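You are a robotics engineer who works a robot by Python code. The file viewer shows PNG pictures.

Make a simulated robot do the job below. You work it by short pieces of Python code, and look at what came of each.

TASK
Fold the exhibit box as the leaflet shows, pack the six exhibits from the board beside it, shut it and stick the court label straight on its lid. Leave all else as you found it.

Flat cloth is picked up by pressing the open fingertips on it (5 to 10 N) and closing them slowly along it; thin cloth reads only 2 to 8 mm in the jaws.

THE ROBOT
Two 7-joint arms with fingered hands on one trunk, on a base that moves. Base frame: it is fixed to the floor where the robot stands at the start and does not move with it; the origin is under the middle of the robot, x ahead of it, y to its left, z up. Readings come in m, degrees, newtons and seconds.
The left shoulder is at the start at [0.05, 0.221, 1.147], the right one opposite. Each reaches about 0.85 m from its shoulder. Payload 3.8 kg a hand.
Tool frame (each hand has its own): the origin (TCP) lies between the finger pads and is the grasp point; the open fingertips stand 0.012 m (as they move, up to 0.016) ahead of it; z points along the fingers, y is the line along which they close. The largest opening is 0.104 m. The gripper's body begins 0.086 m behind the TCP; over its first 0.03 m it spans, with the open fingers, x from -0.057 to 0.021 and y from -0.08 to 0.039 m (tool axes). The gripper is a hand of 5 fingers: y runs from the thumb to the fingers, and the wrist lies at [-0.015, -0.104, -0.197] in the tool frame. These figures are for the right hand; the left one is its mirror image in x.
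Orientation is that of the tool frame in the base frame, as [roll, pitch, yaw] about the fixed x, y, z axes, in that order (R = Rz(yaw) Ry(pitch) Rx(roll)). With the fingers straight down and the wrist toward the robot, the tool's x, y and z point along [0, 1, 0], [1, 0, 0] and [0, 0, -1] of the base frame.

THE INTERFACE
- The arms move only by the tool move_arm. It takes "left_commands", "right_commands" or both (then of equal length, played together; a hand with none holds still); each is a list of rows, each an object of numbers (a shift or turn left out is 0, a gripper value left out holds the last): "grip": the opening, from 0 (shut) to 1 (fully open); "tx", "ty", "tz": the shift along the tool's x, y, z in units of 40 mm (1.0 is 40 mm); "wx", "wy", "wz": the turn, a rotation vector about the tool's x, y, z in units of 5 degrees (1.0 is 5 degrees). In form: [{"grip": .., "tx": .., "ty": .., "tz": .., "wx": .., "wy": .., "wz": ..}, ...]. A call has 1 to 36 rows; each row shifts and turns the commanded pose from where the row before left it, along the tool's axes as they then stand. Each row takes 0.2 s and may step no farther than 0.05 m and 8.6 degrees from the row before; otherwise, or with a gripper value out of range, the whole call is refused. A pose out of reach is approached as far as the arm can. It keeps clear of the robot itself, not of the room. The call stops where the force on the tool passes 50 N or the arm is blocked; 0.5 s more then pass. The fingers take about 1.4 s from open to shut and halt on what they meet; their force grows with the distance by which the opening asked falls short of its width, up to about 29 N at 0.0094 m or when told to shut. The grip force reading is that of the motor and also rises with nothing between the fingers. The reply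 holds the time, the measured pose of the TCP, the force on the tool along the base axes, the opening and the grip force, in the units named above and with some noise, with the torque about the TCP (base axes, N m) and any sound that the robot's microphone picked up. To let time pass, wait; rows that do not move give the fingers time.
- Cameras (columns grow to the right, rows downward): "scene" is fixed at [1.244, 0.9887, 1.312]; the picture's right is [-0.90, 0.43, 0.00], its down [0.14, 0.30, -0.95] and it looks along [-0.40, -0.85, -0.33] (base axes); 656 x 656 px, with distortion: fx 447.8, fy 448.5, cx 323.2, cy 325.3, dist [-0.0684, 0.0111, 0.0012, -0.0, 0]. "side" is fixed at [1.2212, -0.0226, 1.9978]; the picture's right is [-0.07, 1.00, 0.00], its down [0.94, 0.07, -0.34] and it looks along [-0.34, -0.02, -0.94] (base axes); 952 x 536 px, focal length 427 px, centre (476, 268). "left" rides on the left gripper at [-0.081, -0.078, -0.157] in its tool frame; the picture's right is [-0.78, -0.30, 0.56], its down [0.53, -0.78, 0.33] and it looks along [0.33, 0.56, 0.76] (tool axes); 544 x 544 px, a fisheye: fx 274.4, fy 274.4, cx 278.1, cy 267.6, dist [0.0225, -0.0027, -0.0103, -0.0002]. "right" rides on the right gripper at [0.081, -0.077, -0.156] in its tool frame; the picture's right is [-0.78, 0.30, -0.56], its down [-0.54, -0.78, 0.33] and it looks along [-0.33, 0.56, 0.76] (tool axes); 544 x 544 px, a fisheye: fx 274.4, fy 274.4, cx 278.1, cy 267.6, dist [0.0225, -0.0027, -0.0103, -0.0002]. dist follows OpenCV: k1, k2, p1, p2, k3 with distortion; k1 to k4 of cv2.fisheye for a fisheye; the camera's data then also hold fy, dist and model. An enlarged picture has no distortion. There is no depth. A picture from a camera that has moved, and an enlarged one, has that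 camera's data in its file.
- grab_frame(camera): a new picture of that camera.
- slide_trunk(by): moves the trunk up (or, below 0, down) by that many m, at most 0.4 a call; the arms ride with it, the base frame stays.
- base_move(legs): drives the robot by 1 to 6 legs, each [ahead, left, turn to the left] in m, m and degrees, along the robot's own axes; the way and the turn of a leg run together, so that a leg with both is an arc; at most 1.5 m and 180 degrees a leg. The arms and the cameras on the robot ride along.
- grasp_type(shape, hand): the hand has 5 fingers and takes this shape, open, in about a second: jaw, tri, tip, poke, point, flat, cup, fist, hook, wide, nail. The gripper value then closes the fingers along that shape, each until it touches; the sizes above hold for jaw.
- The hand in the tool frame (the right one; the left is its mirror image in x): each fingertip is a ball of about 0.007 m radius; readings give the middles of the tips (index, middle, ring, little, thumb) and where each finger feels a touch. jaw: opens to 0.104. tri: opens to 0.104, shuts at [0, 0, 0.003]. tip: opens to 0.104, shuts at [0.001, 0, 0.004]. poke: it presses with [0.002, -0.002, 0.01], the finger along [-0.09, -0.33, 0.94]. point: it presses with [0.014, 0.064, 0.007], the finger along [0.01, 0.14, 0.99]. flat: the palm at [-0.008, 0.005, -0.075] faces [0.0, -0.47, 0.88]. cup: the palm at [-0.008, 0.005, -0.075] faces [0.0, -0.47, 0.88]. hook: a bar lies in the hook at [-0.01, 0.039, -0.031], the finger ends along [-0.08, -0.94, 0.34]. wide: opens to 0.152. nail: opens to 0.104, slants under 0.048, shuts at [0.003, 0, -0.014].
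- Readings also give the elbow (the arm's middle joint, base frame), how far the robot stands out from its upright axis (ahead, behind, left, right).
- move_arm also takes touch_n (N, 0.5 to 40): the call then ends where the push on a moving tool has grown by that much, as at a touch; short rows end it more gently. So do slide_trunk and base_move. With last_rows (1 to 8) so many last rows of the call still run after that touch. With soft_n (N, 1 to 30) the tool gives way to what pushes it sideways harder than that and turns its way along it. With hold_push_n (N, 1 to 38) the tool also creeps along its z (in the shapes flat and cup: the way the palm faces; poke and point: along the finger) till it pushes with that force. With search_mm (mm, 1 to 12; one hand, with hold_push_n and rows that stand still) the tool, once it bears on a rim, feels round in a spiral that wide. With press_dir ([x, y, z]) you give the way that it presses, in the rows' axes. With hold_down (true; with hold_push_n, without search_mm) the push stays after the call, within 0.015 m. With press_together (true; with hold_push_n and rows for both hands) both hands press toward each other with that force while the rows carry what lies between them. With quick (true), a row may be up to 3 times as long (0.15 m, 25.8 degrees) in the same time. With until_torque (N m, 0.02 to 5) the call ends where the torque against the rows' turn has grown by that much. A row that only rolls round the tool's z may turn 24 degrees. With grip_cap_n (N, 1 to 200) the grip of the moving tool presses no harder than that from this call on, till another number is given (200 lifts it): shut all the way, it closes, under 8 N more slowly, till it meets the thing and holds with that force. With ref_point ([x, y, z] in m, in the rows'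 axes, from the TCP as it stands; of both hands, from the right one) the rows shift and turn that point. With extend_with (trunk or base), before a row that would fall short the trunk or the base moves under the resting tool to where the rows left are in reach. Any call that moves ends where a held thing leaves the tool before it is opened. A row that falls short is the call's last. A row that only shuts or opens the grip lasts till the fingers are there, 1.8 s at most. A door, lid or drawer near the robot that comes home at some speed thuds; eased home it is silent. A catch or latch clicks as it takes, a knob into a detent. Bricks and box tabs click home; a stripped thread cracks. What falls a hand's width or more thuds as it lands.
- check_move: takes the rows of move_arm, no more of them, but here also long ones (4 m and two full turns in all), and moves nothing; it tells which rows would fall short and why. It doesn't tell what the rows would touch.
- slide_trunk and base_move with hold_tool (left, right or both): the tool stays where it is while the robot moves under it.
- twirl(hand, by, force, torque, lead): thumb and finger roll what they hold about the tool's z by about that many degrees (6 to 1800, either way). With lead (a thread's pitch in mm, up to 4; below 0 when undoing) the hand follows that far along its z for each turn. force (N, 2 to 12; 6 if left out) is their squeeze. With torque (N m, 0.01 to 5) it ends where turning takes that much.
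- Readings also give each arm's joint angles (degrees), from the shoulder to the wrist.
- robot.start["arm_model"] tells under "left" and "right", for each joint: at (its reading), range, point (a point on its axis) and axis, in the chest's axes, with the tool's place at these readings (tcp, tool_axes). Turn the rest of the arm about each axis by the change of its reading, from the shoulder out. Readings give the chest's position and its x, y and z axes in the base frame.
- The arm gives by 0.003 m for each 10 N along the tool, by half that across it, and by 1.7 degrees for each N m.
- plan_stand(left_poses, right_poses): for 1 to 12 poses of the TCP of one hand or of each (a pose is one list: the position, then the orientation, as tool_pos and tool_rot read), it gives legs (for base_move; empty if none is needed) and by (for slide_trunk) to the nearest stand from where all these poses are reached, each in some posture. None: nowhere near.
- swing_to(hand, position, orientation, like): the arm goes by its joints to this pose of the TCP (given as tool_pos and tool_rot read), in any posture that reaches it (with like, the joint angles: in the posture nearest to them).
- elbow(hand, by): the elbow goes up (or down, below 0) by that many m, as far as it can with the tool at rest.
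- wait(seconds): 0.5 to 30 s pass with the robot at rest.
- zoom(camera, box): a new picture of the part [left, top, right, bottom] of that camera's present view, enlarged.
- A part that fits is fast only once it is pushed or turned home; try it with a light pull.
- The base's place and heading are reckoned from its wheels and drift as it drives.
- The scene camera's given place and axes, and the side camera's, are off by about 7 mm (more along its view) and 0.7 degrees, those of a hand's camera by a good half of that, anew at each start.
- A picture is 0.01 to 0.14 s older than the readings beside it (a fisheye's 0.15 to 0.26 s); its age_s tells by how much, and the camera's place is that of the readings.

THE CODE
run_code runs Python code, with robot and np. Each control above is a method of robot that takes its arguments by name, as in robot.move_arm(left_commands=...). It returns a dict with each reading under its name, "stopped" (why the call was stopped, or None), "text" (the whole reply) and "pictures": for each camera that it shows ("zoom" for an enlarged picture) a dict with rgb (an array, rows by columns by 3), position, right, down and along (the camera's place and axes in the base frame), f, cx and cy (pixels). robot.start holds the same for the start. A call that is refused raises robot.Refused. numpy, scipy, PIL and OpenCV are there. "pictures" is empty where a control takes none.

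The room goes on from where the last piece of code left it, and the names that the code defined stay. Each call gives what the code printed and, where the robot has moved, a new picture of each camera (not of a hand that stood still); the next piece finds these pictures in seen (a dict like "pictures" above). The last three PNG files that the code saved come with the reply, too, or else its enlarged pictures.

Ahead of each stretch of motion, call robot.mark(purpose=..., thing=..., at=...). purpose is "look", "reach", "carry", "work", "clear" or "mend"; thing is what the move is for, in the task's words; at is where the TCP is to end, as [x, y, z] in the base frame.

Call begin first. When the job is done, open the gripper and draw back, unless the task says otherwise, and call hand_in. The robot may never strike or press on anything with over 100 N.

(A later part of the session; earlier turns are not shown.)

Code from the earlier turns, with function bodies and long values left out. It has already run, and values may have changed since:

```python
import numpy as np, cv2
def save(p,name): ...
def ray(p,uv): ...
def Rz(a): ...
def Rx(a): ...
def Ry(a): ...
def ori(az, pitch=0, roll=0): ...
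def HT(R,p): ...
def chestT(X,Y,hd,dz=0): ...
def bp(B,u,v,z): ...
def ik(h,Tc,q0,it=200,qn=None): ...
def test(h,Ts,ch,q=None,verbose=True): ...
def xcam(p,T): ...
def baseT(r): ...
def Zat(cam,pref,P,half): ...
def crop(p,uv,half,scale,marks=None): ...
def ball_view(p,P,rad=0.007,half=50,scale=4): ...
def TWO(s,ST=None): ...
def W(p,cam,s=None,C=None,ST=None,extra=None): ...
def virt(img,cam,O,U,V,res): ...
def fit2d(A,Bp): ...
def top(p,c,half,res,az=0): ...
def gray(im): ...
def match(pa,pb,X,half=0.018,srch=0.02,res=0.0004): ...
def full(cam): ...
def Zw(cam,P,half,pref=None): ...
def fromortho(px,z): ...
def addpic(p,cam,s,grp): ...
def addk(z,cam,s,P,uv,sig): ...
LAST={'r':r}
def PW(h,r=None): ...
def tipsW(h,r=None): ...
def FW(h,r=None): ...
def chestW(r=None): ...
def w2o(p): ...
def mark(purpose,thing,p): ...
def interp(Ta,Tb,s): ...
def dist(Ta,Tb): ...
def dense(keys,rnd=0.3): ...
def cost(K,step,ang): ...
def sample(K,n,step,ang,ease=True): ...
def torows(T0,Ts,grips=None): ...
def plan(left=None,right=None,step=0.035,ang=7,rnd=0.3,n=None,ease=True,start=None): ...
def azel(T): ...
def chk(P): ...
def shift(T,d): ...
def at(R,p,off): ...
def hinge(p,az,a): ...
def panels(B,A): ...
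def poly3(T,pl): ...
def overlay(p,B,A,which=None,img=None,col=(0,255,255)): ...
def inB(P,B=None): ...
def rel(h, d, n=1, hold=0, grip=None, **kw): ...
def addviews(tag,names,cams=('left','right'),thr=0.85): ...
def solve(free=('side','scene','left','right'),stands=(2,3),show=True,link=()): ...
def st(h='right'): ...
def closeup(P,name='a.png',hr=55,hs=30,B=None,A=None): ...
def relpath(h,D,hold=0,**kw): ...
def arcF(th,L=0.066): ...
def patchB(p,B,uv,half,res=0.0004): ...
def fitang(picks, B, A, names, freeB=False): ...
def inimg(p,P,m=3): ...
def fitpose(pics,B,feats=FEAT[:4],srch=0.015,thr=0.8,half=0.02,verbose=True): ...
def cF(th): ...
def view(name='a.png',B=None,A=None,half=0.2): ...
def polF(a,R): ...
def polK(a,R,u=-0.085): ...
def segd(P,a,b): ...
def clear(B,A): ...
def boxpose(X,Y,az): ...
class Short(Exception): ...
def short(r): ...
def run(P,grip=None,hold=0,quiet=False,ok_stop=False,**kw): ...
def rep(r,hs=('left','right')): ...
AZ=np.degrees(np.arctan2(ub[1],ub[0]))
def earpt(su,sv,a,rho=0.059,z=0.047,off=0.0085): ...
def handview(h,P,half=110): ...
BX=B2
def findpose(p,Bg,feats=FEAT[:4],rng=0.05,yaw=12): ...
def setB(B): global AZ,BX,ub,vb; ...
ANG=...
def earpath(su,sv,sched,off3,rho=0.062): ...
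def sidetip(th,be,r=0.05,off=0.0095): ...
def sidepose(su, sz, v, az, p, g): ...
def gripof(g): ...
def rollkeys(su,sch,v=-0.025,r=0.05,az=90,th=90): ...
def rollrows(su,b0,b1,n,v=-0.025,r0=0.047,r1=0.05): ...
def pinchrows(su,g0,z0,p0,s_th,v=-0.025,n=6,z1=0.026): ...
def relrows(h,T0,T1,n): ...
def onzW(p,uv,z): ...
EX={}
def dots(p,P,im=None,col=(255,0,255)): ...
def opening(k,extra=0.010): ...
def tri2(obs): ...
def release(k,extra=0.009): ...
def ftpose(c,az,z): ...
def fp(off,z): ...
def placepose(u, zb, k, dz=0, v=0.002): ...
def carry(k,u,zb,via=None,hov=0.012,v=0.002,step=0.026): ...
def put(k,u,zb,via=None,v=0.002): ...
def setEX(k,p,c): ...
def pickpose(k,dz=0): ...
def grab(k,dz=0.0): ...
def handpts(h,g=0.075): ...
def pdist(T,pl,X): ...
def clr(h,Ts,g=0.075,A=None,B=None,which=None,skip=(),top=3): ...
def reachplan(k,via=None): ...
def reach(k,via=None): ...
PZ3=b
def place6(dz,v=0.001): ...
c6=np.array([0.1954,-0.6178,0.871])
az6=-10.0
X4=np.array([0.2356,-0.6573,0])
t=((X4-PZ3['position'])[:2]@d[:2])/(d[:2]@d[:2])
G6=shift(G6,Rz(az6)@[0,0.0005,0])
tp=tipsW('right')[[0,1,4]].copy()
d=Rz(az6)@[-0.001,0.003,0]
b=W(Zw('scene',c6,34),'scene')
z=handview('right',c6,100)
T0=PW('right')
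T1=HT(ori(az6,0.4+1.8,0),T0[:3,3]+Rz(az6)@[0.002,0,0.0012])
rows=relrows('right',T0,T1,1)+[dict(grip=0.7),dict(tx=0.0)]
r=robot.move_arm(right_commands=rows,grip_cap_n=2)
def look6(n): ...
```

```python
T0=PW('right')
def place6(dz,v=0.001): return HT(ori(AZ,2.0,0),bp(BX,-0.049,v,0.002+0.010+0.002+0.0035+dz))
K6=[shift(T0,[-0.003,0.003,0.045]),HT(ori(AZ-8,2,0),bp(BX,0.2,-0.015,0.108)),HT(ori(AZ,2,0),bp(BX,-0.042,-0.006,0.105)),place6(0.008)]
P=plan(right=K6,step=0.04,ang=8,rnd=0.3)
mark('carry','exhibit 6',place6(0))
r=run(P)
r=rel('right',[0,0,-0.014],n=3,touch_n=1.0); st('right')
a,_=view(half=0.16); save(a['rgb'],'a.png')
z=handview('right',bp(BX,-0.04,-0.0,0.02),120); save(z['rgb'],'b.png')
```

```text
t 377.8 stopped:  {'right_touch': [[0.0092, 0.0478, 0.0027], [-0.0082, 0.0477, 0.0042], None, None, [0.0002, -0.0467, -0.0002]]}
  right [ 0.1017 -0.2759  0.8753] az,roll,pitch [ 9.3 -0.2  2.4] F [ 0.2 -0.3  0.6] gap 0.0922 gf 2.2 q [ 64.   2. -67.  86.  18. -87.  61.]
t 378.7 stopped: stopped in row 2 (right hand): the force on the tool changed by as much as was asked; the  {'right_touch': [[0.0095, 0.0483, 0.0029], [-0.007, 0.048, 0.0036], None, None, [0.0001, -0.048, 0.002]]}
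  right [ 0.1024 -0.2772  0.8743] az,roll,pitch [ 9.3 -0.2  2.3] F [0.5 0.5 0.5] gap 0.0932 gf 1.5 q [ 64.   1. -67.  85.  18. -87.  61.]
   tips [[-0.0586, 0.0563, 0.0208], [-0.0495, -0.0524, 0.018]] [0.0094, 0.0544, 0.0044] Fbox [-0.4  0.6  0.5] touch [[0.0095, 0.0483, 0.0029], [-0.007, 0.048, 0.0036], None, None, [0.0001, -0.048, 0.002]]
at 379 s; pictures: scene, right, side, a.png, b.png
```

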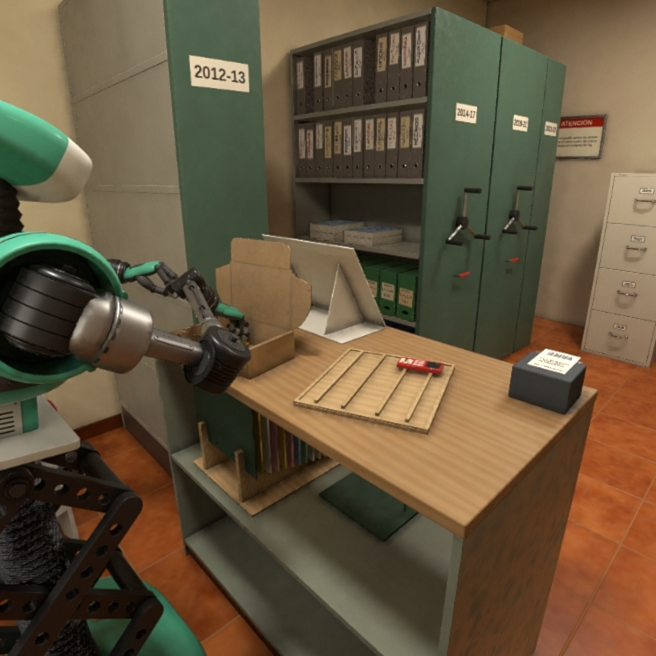

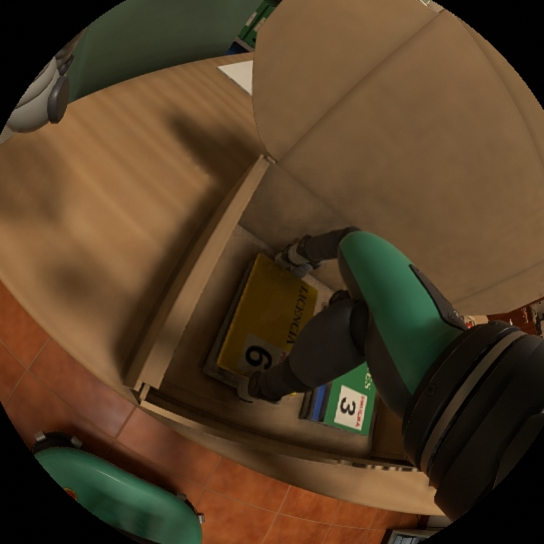

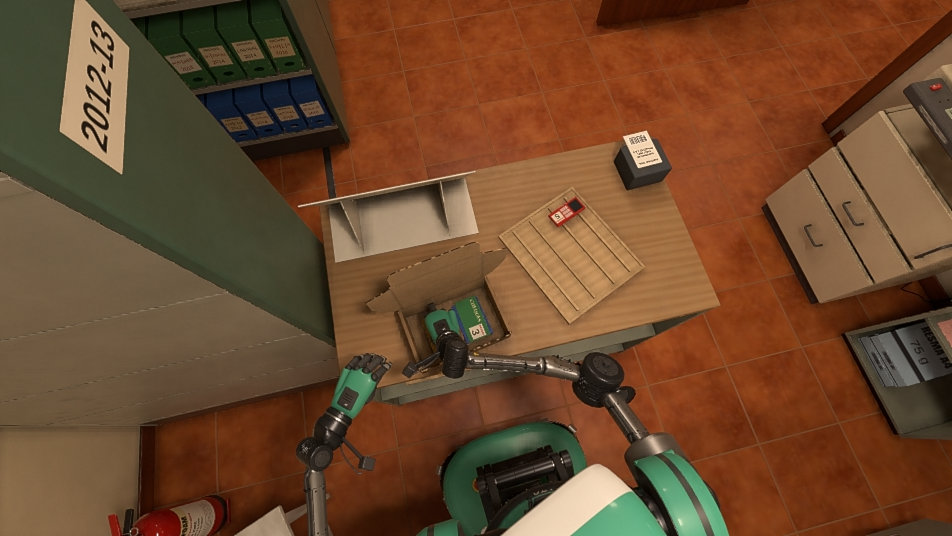

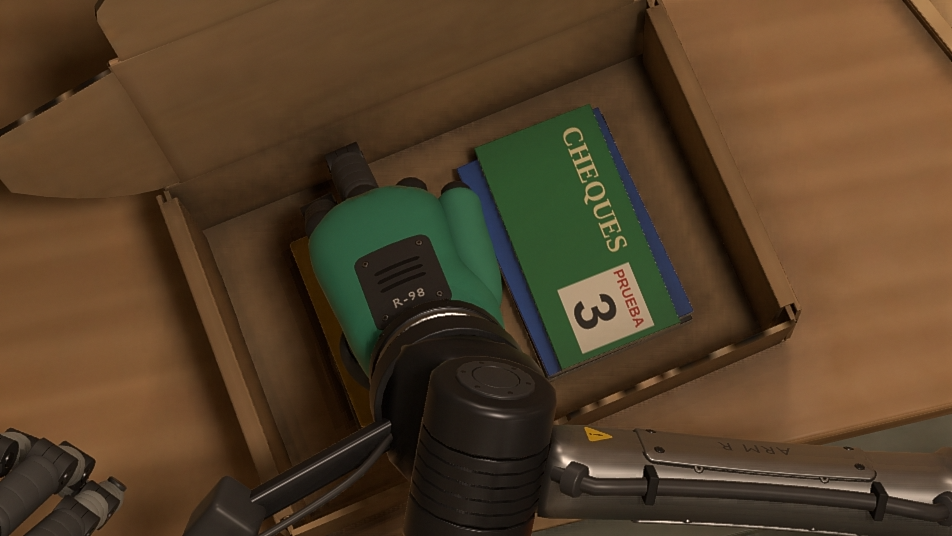

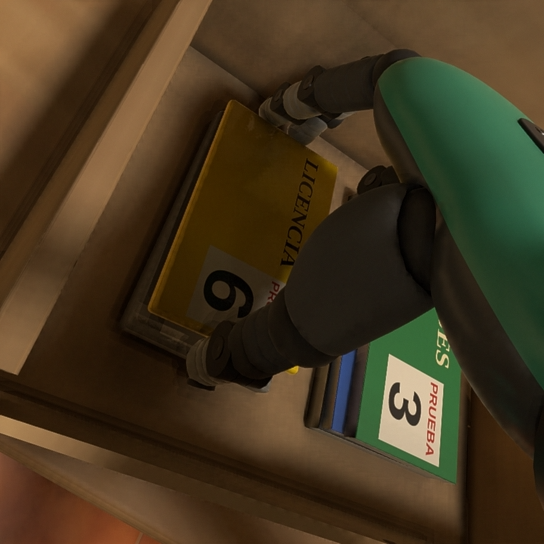

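```python
mark('clear','exhibit 6',shift(PW('right'),[0,0,0.1]))
r=robot.move_arm(right_commands=[dict(grip=1.0,tz=-0.01),dict(tx=0.0)],grip_cap_n=8); LAST['r']=r; print(r.get('heard'))
T0=PW('right'); hd=np.radians(2.7); dB=0.06*np.array([np.cos(hd),np.sin(hd),0])
H5=pickpose(5,0.05)
K=[HT(T0[:3,:3],bp(BX,-0.046,-0.003,0.112)),HT(ori(AZ+6),bp(BX,0.21,-0.02,0.118)),HT(ori(22),[0.2,-0.68,0.95]),shift(H5,-dB)]
P=plan(right=K,step=0.04,ang=8,rnd=0.25); clr('right',P['right'][1],0.118,top=3)
n=len(P['right'][1]); k0=next(i for i,T in enumerate(P['right'][1]) if T[2,3]>0.93); g=[None]*n; g[k0]=opening(5,0.012)
mark('reach','exhibit 5',pickpose(5))
run(P,grip={'right':g})
r=robot.base_move(legs=[[0.06,0,0]]); LAST['r']=r; rep(r); print(r['robot x, y, heading'])
z=handview('right',EX[5]['c'],90); save(dots(z,EX[5]['Q']),'c.png'); PZ=z
a,_=view(half=0.16); save(a['rgb'],'a.png')
b=W(Zw('scene',EX[5]['c']+[0,0,0.03],44),'scene'); save(dots(b,tipsW('right')),'b.png')
```

```text
None
right clear: [(('mpip', 'L'), 0.007, 0), (('tmid', 'F'), 0.008, 0), (('rpip', 'L'), 0.01, 0)]
t 384.1 stopped:  {}
  right [ 0.3088 -0.7186  0.9209] az,roll,pitch [23.   0.2 -0.3] F [ 0.4 -1.  -0.8] gap 0.0555 gf 0.1 q [ 75.  31. -36.  45.  60. -68. -22.]
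t 385.6 stopped:  {}
  left [ 0.0865 -0.1463  1.0006] az,roll,pitch [-40.8  -0.   41.7] F [ 0.3 -0.1  0.3] gap 0.0 gf 29.0 q [-14.  51.  28. 126. 106. -44. -44.]
  right [ 0.3693 -0.7141  0.9203] az,roll,pitch [23.   0.1 -0.3] F [-0.3 -0.2 -2.1] gap 0.0555 gf 0.1 q [ 75.  31. -36.  45.  59. -67. -21.]
[1.3745, 0.1042, -163.6]
at 386 s; pictures: scene, right, left, side, c.png, a.png, b.png
```

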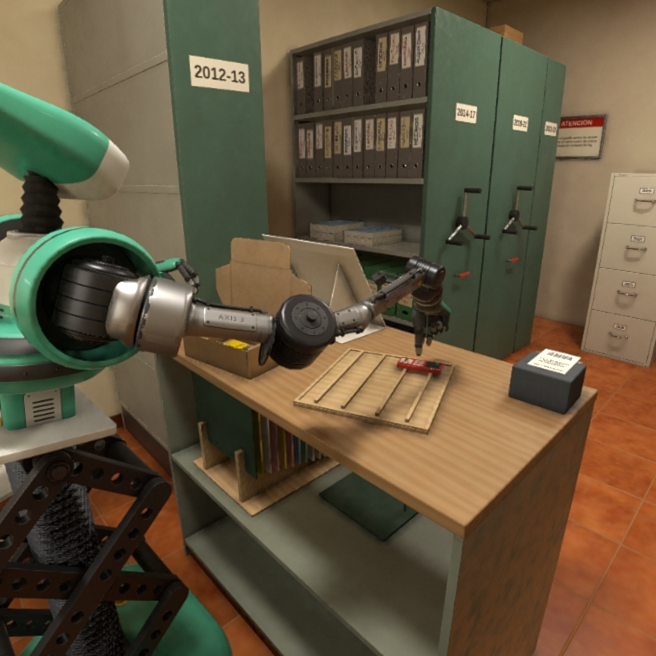

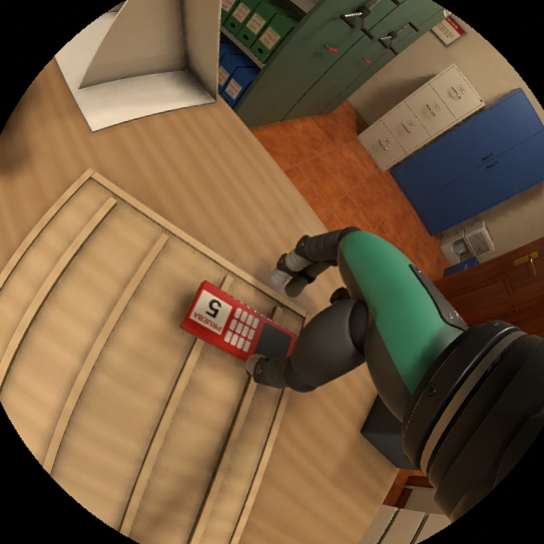

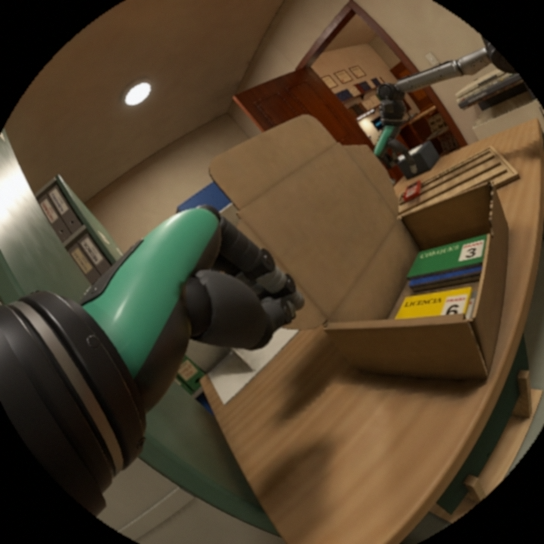

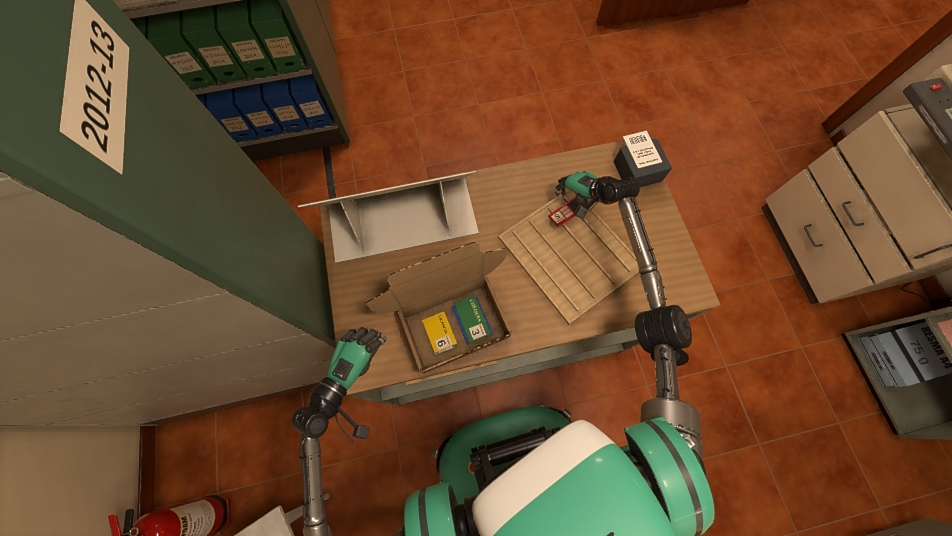

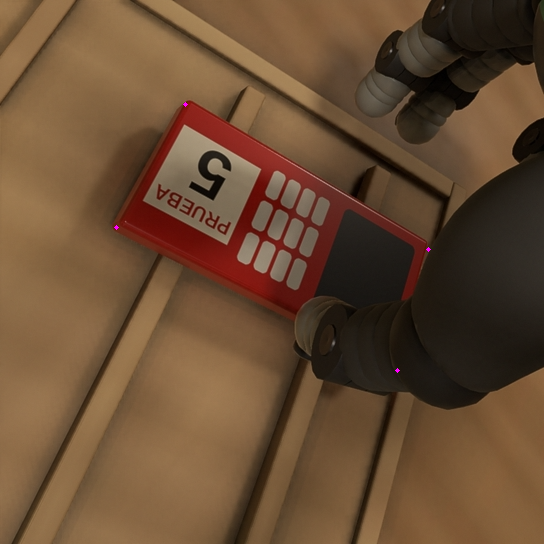

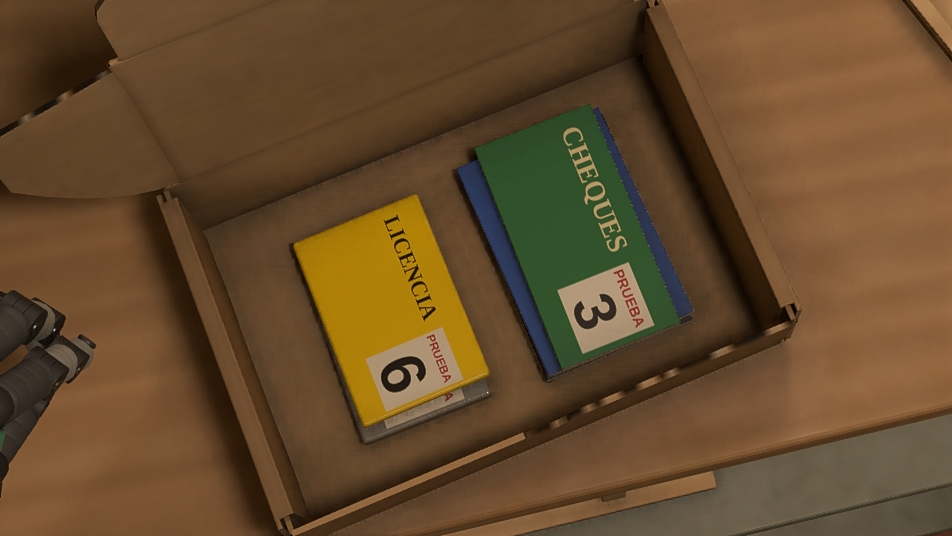

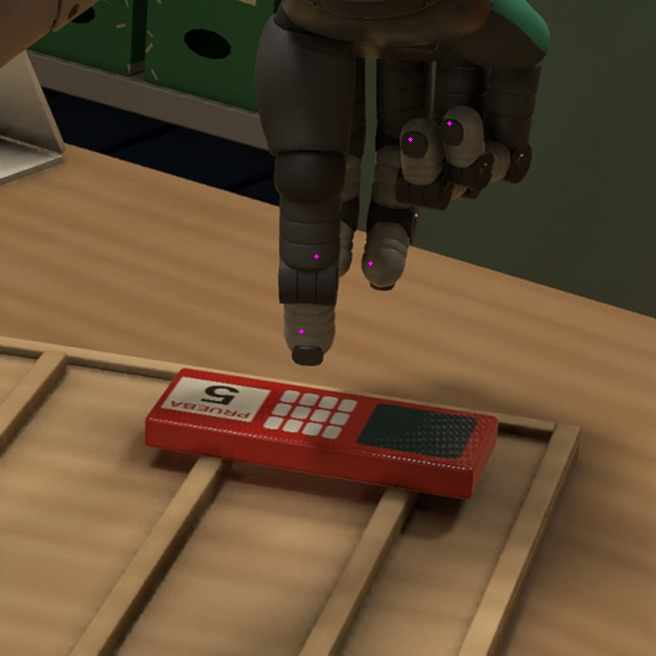

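```python
G5=shift(pickpose(5),[0,0,0.0018])
run(plan(right=[shift(G5,[0,0,0.012])],step=0.02),quiet=True)
r=rel('right',G5[:3,3]-PW('right')[:3,3],n=2,touch_n=2); print(np.round(tipsW('right')[[0,1,4]],4))
r=robot.move_arm(right_commands=[dict(grip=opening(5,-0.02)),dict(tx=0.0)],grip_cap_n=6); LAST['r']=r; rep(r,['right']); print(r['right_fingertips'])
assert abs(r['right_finger_gap']-EX[5]['W'])<0.008
T0=PW('right'); mark('carry','exhibit 5',placepose(-0.049,0.022,5))
K=[shift(T0,[-0.005,0.002,0.05]),HT(ori(50),[0.17,-0.635,0.955]),HT(ori(AZ+78),bp(BX,0.19,-0.012,0.114)),placepose(-0.049,0,5,0.1,0.0),placepose(-0.049,0.022,5,0.01,0.0)]
P=plan(right=K,step=0.036,ang=8,rnd=0.25)
run(P)
r=rel('right',[0,0,-0.016],n=3,touch_n=1.5); st('right')
a,_=view(half=0.16); save(a['rgb'],'a.png')
z=handview('right',bp(BX,-0.04,-0.02,0.02),120); save(z['rgb'],'b.png')
```

```text
t 387.4 stopped:  {}
  right [ 0.367  -0.718   0.8727] az,roll,pitch [23.1  0.2 -0.2] F [ 0.6 -0.6  0.6] gap 0.0555 gf 0.2 q [ 71.  30. -36.  43.  60. -62. -24.]
[[ 0.3953 -0.6954  0.8685]
 [ 0.4025 -0.7118  0.8683]
 [ 0.3351 -0.7324  0.8696]]
t 388.7 stopped:  {'left_mean force': [-0.01, -0.06, 0.1], 'right_mean force': [0.08, 0.05, -0.06], 'right_touch': [[0.0092, 0.0219, 0.0042], [-0.0086, 0.022, 0.0042], None, None, [0.0003, -0.0244, 0.0038]]}
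  right [ 0.3669 -0.7183  0.8725] az,roll,pitch [23.1  0.2 -0.2] F [-0.4 -0.4 -0.3] gap 0.0413 gf 6.2 q [ 71.  30. -36.  43.  60. -62. -24.]
[[0.0089, 0.0262, 0.004], [-0.0087, 0.0264, 0.0038], [-0.0244, -0.0069, -0.0589], [-0.0349, -0.0079, -0.0662], [0.0001, -0.0302, 0.0029]]
t 393.4 stopped:  {'right_touch': [[0.0093, 0.0225, 0.0045], [-0.0095, 0.0222, 0.0039], None, None, [-0.0002, -0.0241, 0.0033]]}
  right [ 0.1011 -0.2744  0.8876] az,roll,pitch [99.  -0.2 -0.1] F [-0.2  0.7 -0.6] gap 0.0411 gf 6.3 q [ 64.   6. -56.  80.  73. -79. -38.]
t 394.6 stopped: stopped in row 3 (right hand): the force on the tool changed by as much as was asked; the  {'right_touch': [[0.0096, 0.0219, 0.0038], [-0.0096, 0.0216, 0.0035], None, None, [0.0011, -0.0243, 0.0031]]}
  right [ 0.1016 -0.2762  0.8785] az,roll,pitch [99.  -0.2 -0.1] F [ 0.  -0.4 -0.1] gap 0.0408 gf 6.6 q [ 64.   6. -57.  80.  72. -78. -39.]
   tips [[-0.0768, -0.0075, 0.0232], [-0.0203, -0.0003, 0.0238]] [0.0089, 0.0262, 0.004] Fbox [ 0.4 -0.1 -0.1] touch [[0.0096, 0.0219, 0.0038], [-0.0096, 0.0216, 0.0035], None, None, [0.0011, -0.0243, 0.0031]]
at 395 s; pictures: scene, right, side, a.png, b.png
```

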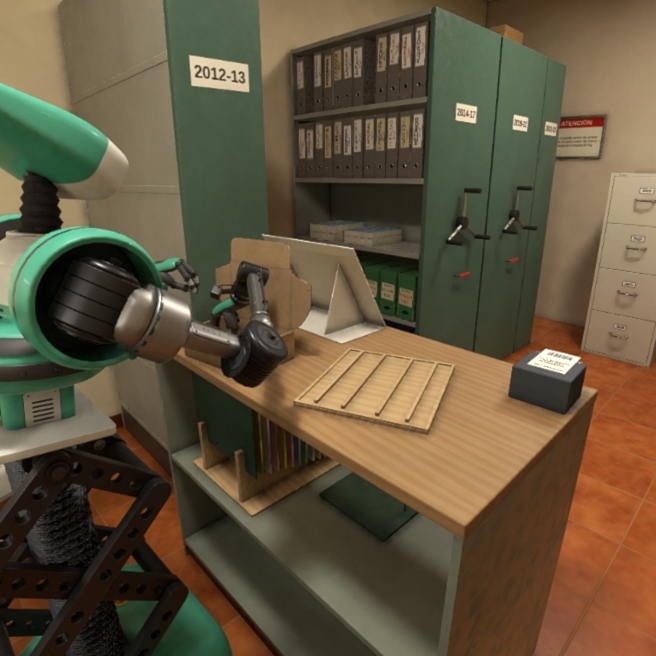

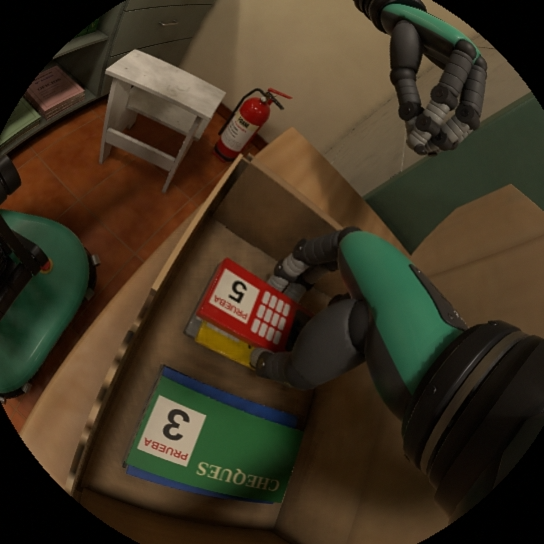

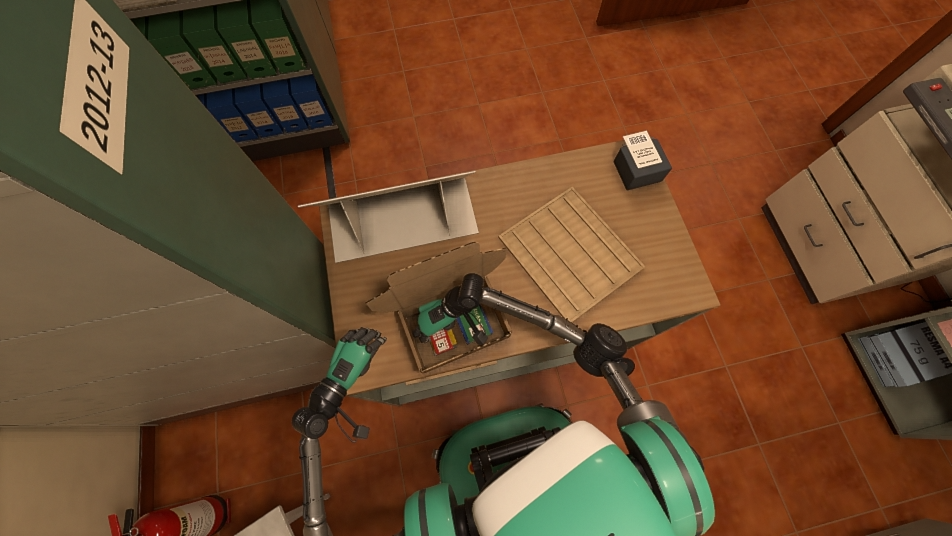

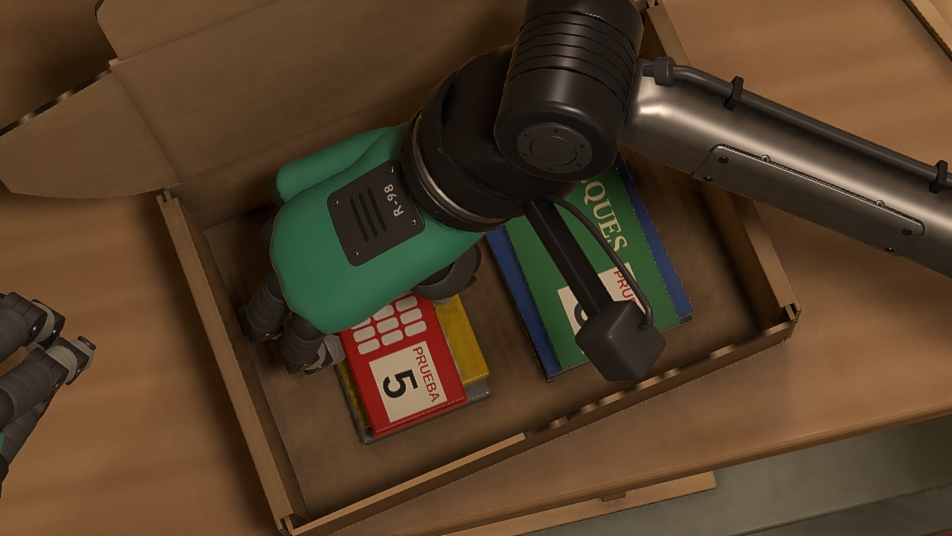

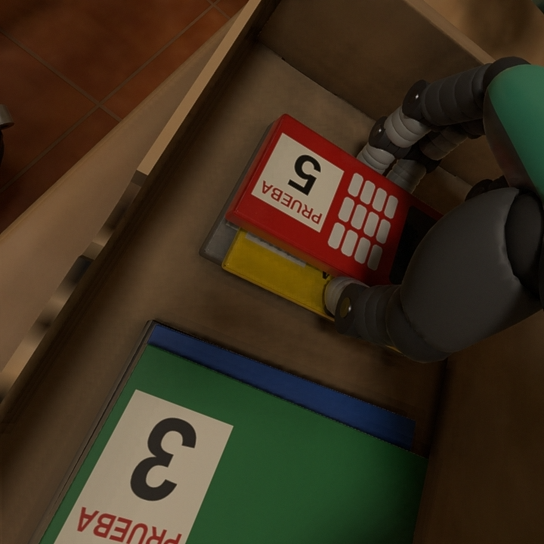

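```python
release(5,0.008)
T0=PW('right')
U1=HT(T0[:3,:3],bp(BX,-0.047,-0.004,0.115)); U2=HT(ori(AZ+40,15,0),bp(BX,0.02,-0.03,0.23)); U3=HT(ori(AZ+8,30,0),bp(BX,0.03,0.02,0.315))
P=plan(right=[U1,U2,U3],step=0.04,ang=8,rnd=0.3); chk(P); clr('right',P['right'][1],0.06,top=4)
_=test('right',[U2,U3],chestW(),np.array(LAST['r']['right_joint angles']))
```

```text
right: every row is in reach
right fingertips at the last pose, as now bent (base frame): [[0.888, -0.107, 1.18], [0.878, -0.092, 1.18], [0.925, -0.045, 1.214], [0.924, -0.032, 1.22], [0.934, -0.069, 1.147]]
right clear: [(('mpip', 'PR'), 0.017, 0), (('mpip', 'RR'), 0.017, 0), (('rpip', 'PR'), 0.02, 0), (('rpip', 'RR'), 0.02, 0)]
r err 0.0000 [ 73.  27. -49. 122.  55. -82.  31.] marg 22 el [-0.04 -0.74  1.06] wr [-0.   -0.48  1.24]
r err 0.0000 [ 87.  20. -56. 119.  29. -96.  59.] marg 19 el [-0.02 -0.7   1.11] wr [-0.04 -0.42  1.28]
at 396 s; pictures: scene, right, side
```

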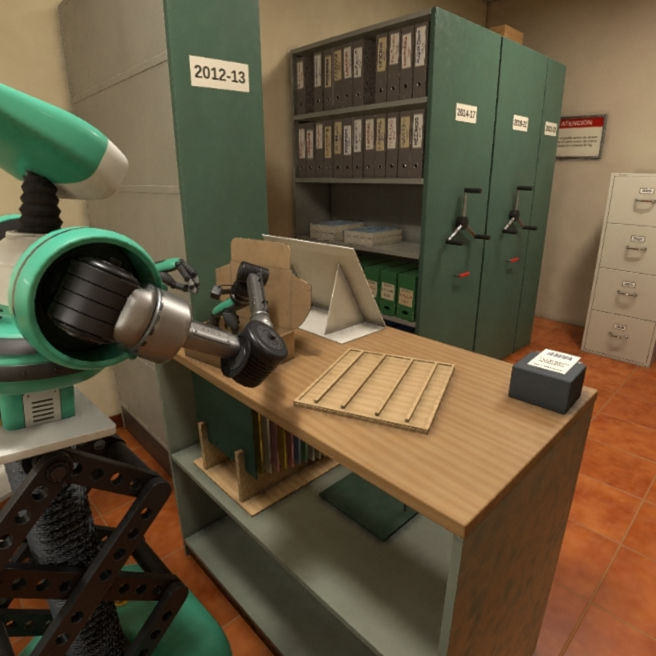

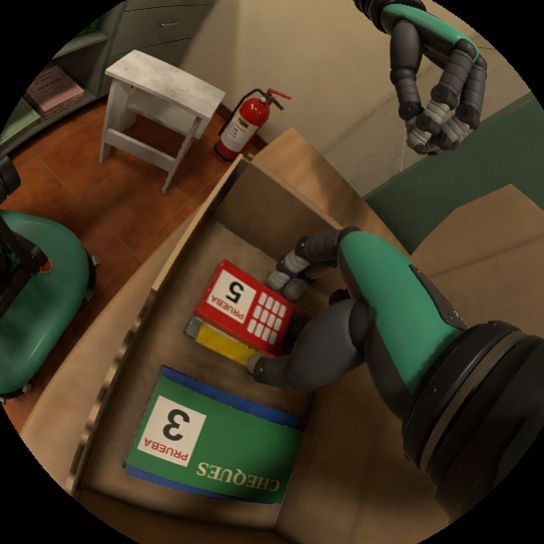

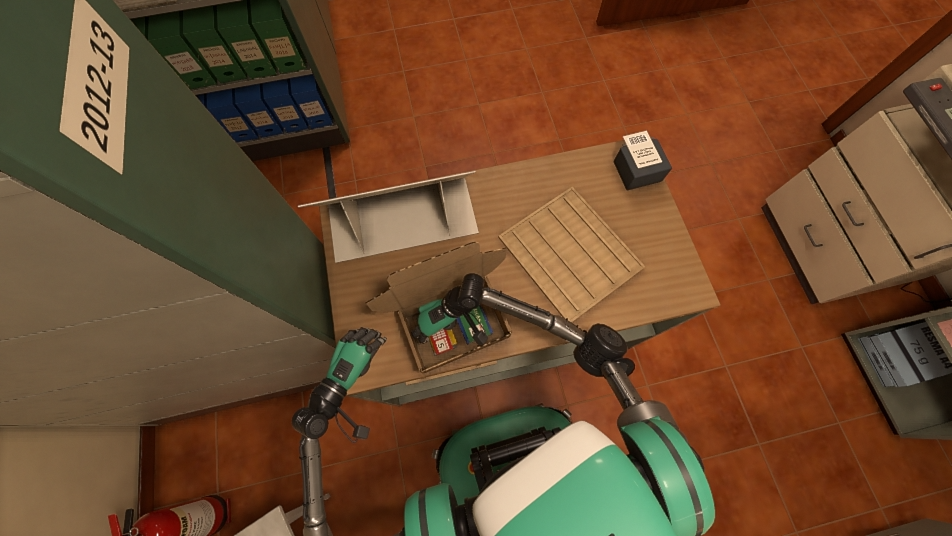

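```python
import inspect
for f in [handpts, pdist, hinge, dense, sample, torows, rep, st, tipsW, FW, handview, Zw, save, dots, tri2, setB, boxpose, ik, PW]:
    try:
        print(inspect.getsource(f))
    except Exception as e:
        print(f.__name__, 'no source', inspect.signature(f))
print({h:(np.round(v[0][:3,3],3),len(v[1]),np.round(v[1][-1][:3,3],3)) for h,v in P.items()})
a,b=view(half=0.28)
save(np.hstack([overlay(a,BX,ANG,which=['L','DL','DR','T','F']),overlay(b,BX,ANG,which=['L','DL','DR','T','F'])]) if a['rgb'].shape[0]==b['rgb'].shape[0] else a['rgb'],'a.png')
```

```text
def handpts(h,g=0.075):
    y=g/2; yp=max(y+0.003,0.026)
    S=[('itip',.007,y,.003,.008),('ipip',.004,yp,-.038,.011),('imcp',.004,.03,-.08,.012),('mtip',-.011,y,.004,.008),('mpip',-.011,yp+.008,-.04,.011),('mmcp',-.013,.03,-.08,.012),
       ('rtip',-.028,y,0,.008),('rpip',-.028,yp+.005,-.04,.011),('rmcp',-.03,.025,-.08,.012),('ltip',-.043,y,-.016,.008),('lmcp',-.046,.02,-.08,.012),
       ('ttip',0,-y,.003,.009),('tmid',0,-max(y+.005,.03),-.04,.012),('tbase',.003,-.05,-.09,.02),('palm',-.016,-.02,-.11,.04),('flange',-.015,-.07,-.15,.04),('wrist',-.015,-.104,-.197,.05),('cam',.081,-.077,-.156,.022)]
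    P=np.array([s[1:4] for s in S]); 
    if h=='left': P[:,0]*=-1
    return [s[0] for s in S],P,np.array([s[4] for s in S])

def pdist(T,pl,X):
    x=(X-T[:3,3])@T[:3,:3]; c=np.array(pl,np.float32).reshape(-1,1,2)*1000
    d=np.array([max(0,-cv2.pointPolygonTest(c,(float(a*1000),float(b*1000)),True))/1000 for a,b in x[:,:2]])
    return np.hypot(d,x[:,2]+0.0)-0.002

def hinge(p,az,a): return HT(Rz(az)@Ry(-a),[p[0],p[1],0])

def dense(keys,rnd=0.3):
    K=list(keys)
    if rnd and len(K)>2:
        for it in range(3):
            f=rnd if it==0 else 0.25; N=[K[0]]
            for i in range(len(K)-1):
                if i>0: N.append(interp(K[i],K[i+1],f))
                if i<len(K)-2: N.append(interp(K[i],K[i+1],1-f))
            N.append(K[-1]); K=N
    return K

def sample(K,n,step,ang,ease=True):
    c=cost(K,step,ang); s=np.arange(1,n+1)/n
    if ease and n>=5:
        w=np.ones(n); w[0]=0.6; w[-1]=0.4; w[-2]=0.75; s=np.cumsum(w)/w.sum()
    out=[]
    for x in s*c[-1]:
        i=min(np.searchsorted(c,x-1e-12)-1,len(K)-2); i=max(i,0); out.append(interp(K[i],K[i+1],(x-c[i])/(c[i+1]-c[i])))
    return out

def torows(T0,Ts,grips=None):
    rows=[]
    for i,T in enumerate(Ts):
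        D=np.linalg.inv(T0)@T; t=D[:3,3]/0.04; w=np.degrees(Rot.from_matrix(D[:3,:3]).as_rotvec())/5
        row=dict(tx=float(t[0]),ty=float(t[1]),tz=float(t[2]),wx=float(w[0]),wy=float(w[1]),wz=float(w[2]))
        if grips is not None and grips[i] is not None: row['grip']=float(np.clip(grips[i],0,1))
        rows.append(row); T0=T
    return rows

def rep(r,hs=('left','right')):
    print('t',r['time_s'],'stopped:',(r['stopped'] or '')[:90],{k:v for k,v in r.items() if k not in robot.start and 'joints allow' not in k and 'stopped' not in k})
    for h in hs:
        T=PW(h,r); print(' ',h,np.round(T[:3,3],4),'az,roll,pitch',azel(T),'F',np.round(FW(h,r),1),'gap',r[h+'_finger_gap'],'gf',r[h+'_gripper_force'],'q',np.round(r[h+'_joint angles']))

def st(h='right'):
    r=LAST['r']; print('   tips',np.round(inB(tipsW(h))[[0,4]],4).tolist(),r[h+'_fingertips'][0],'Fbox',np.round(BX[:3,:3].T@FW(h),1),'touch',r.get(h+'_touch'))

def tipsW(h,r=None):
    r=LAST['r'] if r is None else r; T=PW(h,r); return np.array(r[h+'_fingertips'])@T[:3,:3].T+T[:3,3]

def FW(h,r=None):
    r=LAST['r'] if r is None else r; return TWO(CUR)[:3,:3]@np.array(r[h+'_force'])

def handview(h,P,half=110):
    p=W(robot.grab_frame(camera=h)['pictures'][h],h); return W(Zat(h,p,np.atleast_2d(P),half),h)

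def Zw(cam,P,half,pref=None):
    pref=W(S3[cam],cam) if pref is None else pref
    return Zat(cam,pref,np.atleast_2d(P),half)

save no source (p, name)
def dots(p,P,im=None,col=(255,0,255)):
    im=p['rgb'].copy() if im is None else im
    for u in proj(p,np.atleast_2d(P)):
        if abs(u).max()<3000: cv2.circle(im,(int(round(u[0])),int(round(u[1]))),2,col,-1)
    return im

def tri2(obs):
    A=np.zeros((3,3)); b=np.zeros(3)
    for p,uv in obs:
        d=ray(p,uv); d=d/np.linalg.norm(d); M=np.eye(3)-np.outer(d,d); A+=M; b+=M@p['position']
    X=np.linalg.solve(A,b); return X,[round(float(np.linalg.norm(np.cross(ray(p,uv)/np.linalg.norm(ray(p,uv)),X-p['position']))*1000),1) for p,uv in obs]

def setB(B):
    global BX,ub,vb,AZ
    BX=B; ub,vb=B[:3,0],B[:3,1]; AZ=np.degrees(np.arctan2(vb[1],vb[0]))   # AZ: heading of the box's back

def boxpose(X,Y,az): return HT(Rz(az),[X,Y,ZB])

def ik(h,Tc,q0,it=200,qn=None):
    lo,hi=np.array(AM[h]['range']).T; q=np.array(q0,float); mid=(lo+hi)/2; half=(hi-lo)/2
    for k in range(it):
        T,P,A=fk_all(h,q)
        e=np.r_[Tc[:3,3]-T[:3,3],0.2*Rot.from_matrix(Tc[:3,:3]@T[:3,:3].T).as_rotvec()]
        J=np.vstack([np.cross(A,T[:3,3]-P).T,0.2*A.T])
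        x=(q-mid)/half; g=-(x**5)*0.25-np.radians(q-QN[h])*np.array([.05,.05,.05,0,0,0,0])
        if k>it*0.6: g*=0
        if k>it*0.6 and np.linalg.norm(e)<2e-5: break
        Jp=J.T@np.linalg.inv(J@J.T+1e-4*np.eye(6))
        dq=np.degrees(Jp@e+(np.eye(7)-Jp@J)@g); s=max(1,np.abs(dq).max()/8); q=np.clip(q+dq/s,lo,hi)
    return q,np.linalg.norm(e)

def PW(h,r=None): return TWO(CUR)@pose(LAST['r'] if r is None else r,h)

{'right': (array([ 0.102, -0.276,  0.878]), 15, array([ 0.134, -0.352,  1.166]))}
at 396 s; pictures: a.png
```

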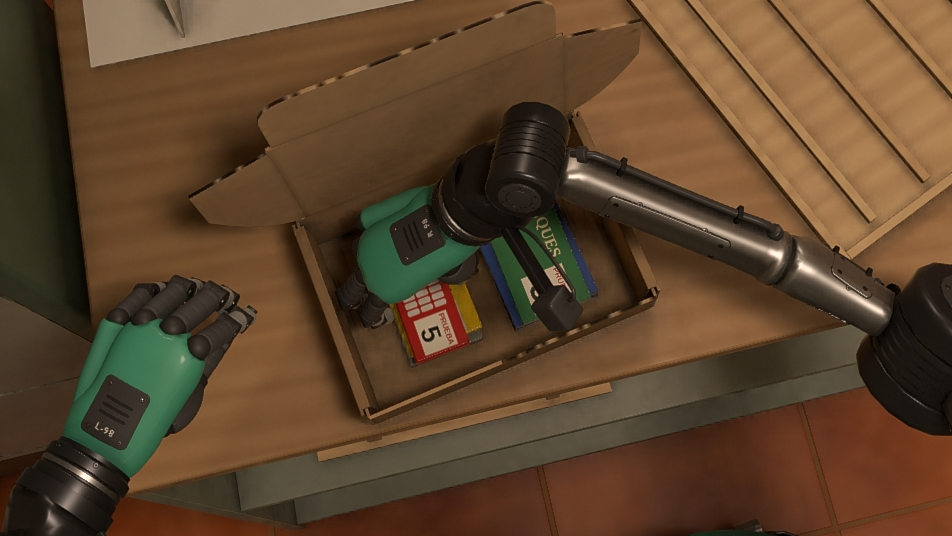

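```python
mark('reach','tuck flap of the exhibit box',P['right'][1][-1])
r=run(P)
st()
a,b=view(half=0.26)
hr=W(robot.grab_frame(camera='right')['pictures']['right'],'right')
hl=W(robot.grab_frame(camera='left')['pictures']['left'],'left')
from PIL import Image
def sv(im,name): Image.fromarray(np.ascontiguousarray(im)).save(name)
wh=['L','DL','DR','T','F']
sv(overlay(a,BX,ANG,which=wh),'a.png'); sv(overlay(b,BX,ANG,which=wh),'b.png'); sv(np.hstack([overlay(hl,BX,ANG,which=wh),overlay(hr,BX,ANG,which=wh)]),'c.png')
```

```text
t 399.8 stopped:  {}
  right [ 0.1342 -0.3533  1.1666] az,roll,pitch [17.9 -0.1 30.2] F [-0.6  0.8  0.3] gap 0.0524 gf 0.1 q [  78.   14.  -49.  119.   21. -100.   50.]
   tips [[0.0178, 0.049, 0.3289], [0.0355, -0.0074, 0.2957]] [0.0088, 0.0328, 0.0035] Fbox [-0.9 -0.5  0.3] touch None
at 400 s; pictures: scene, right, side, a.png, b.png, c.png
```

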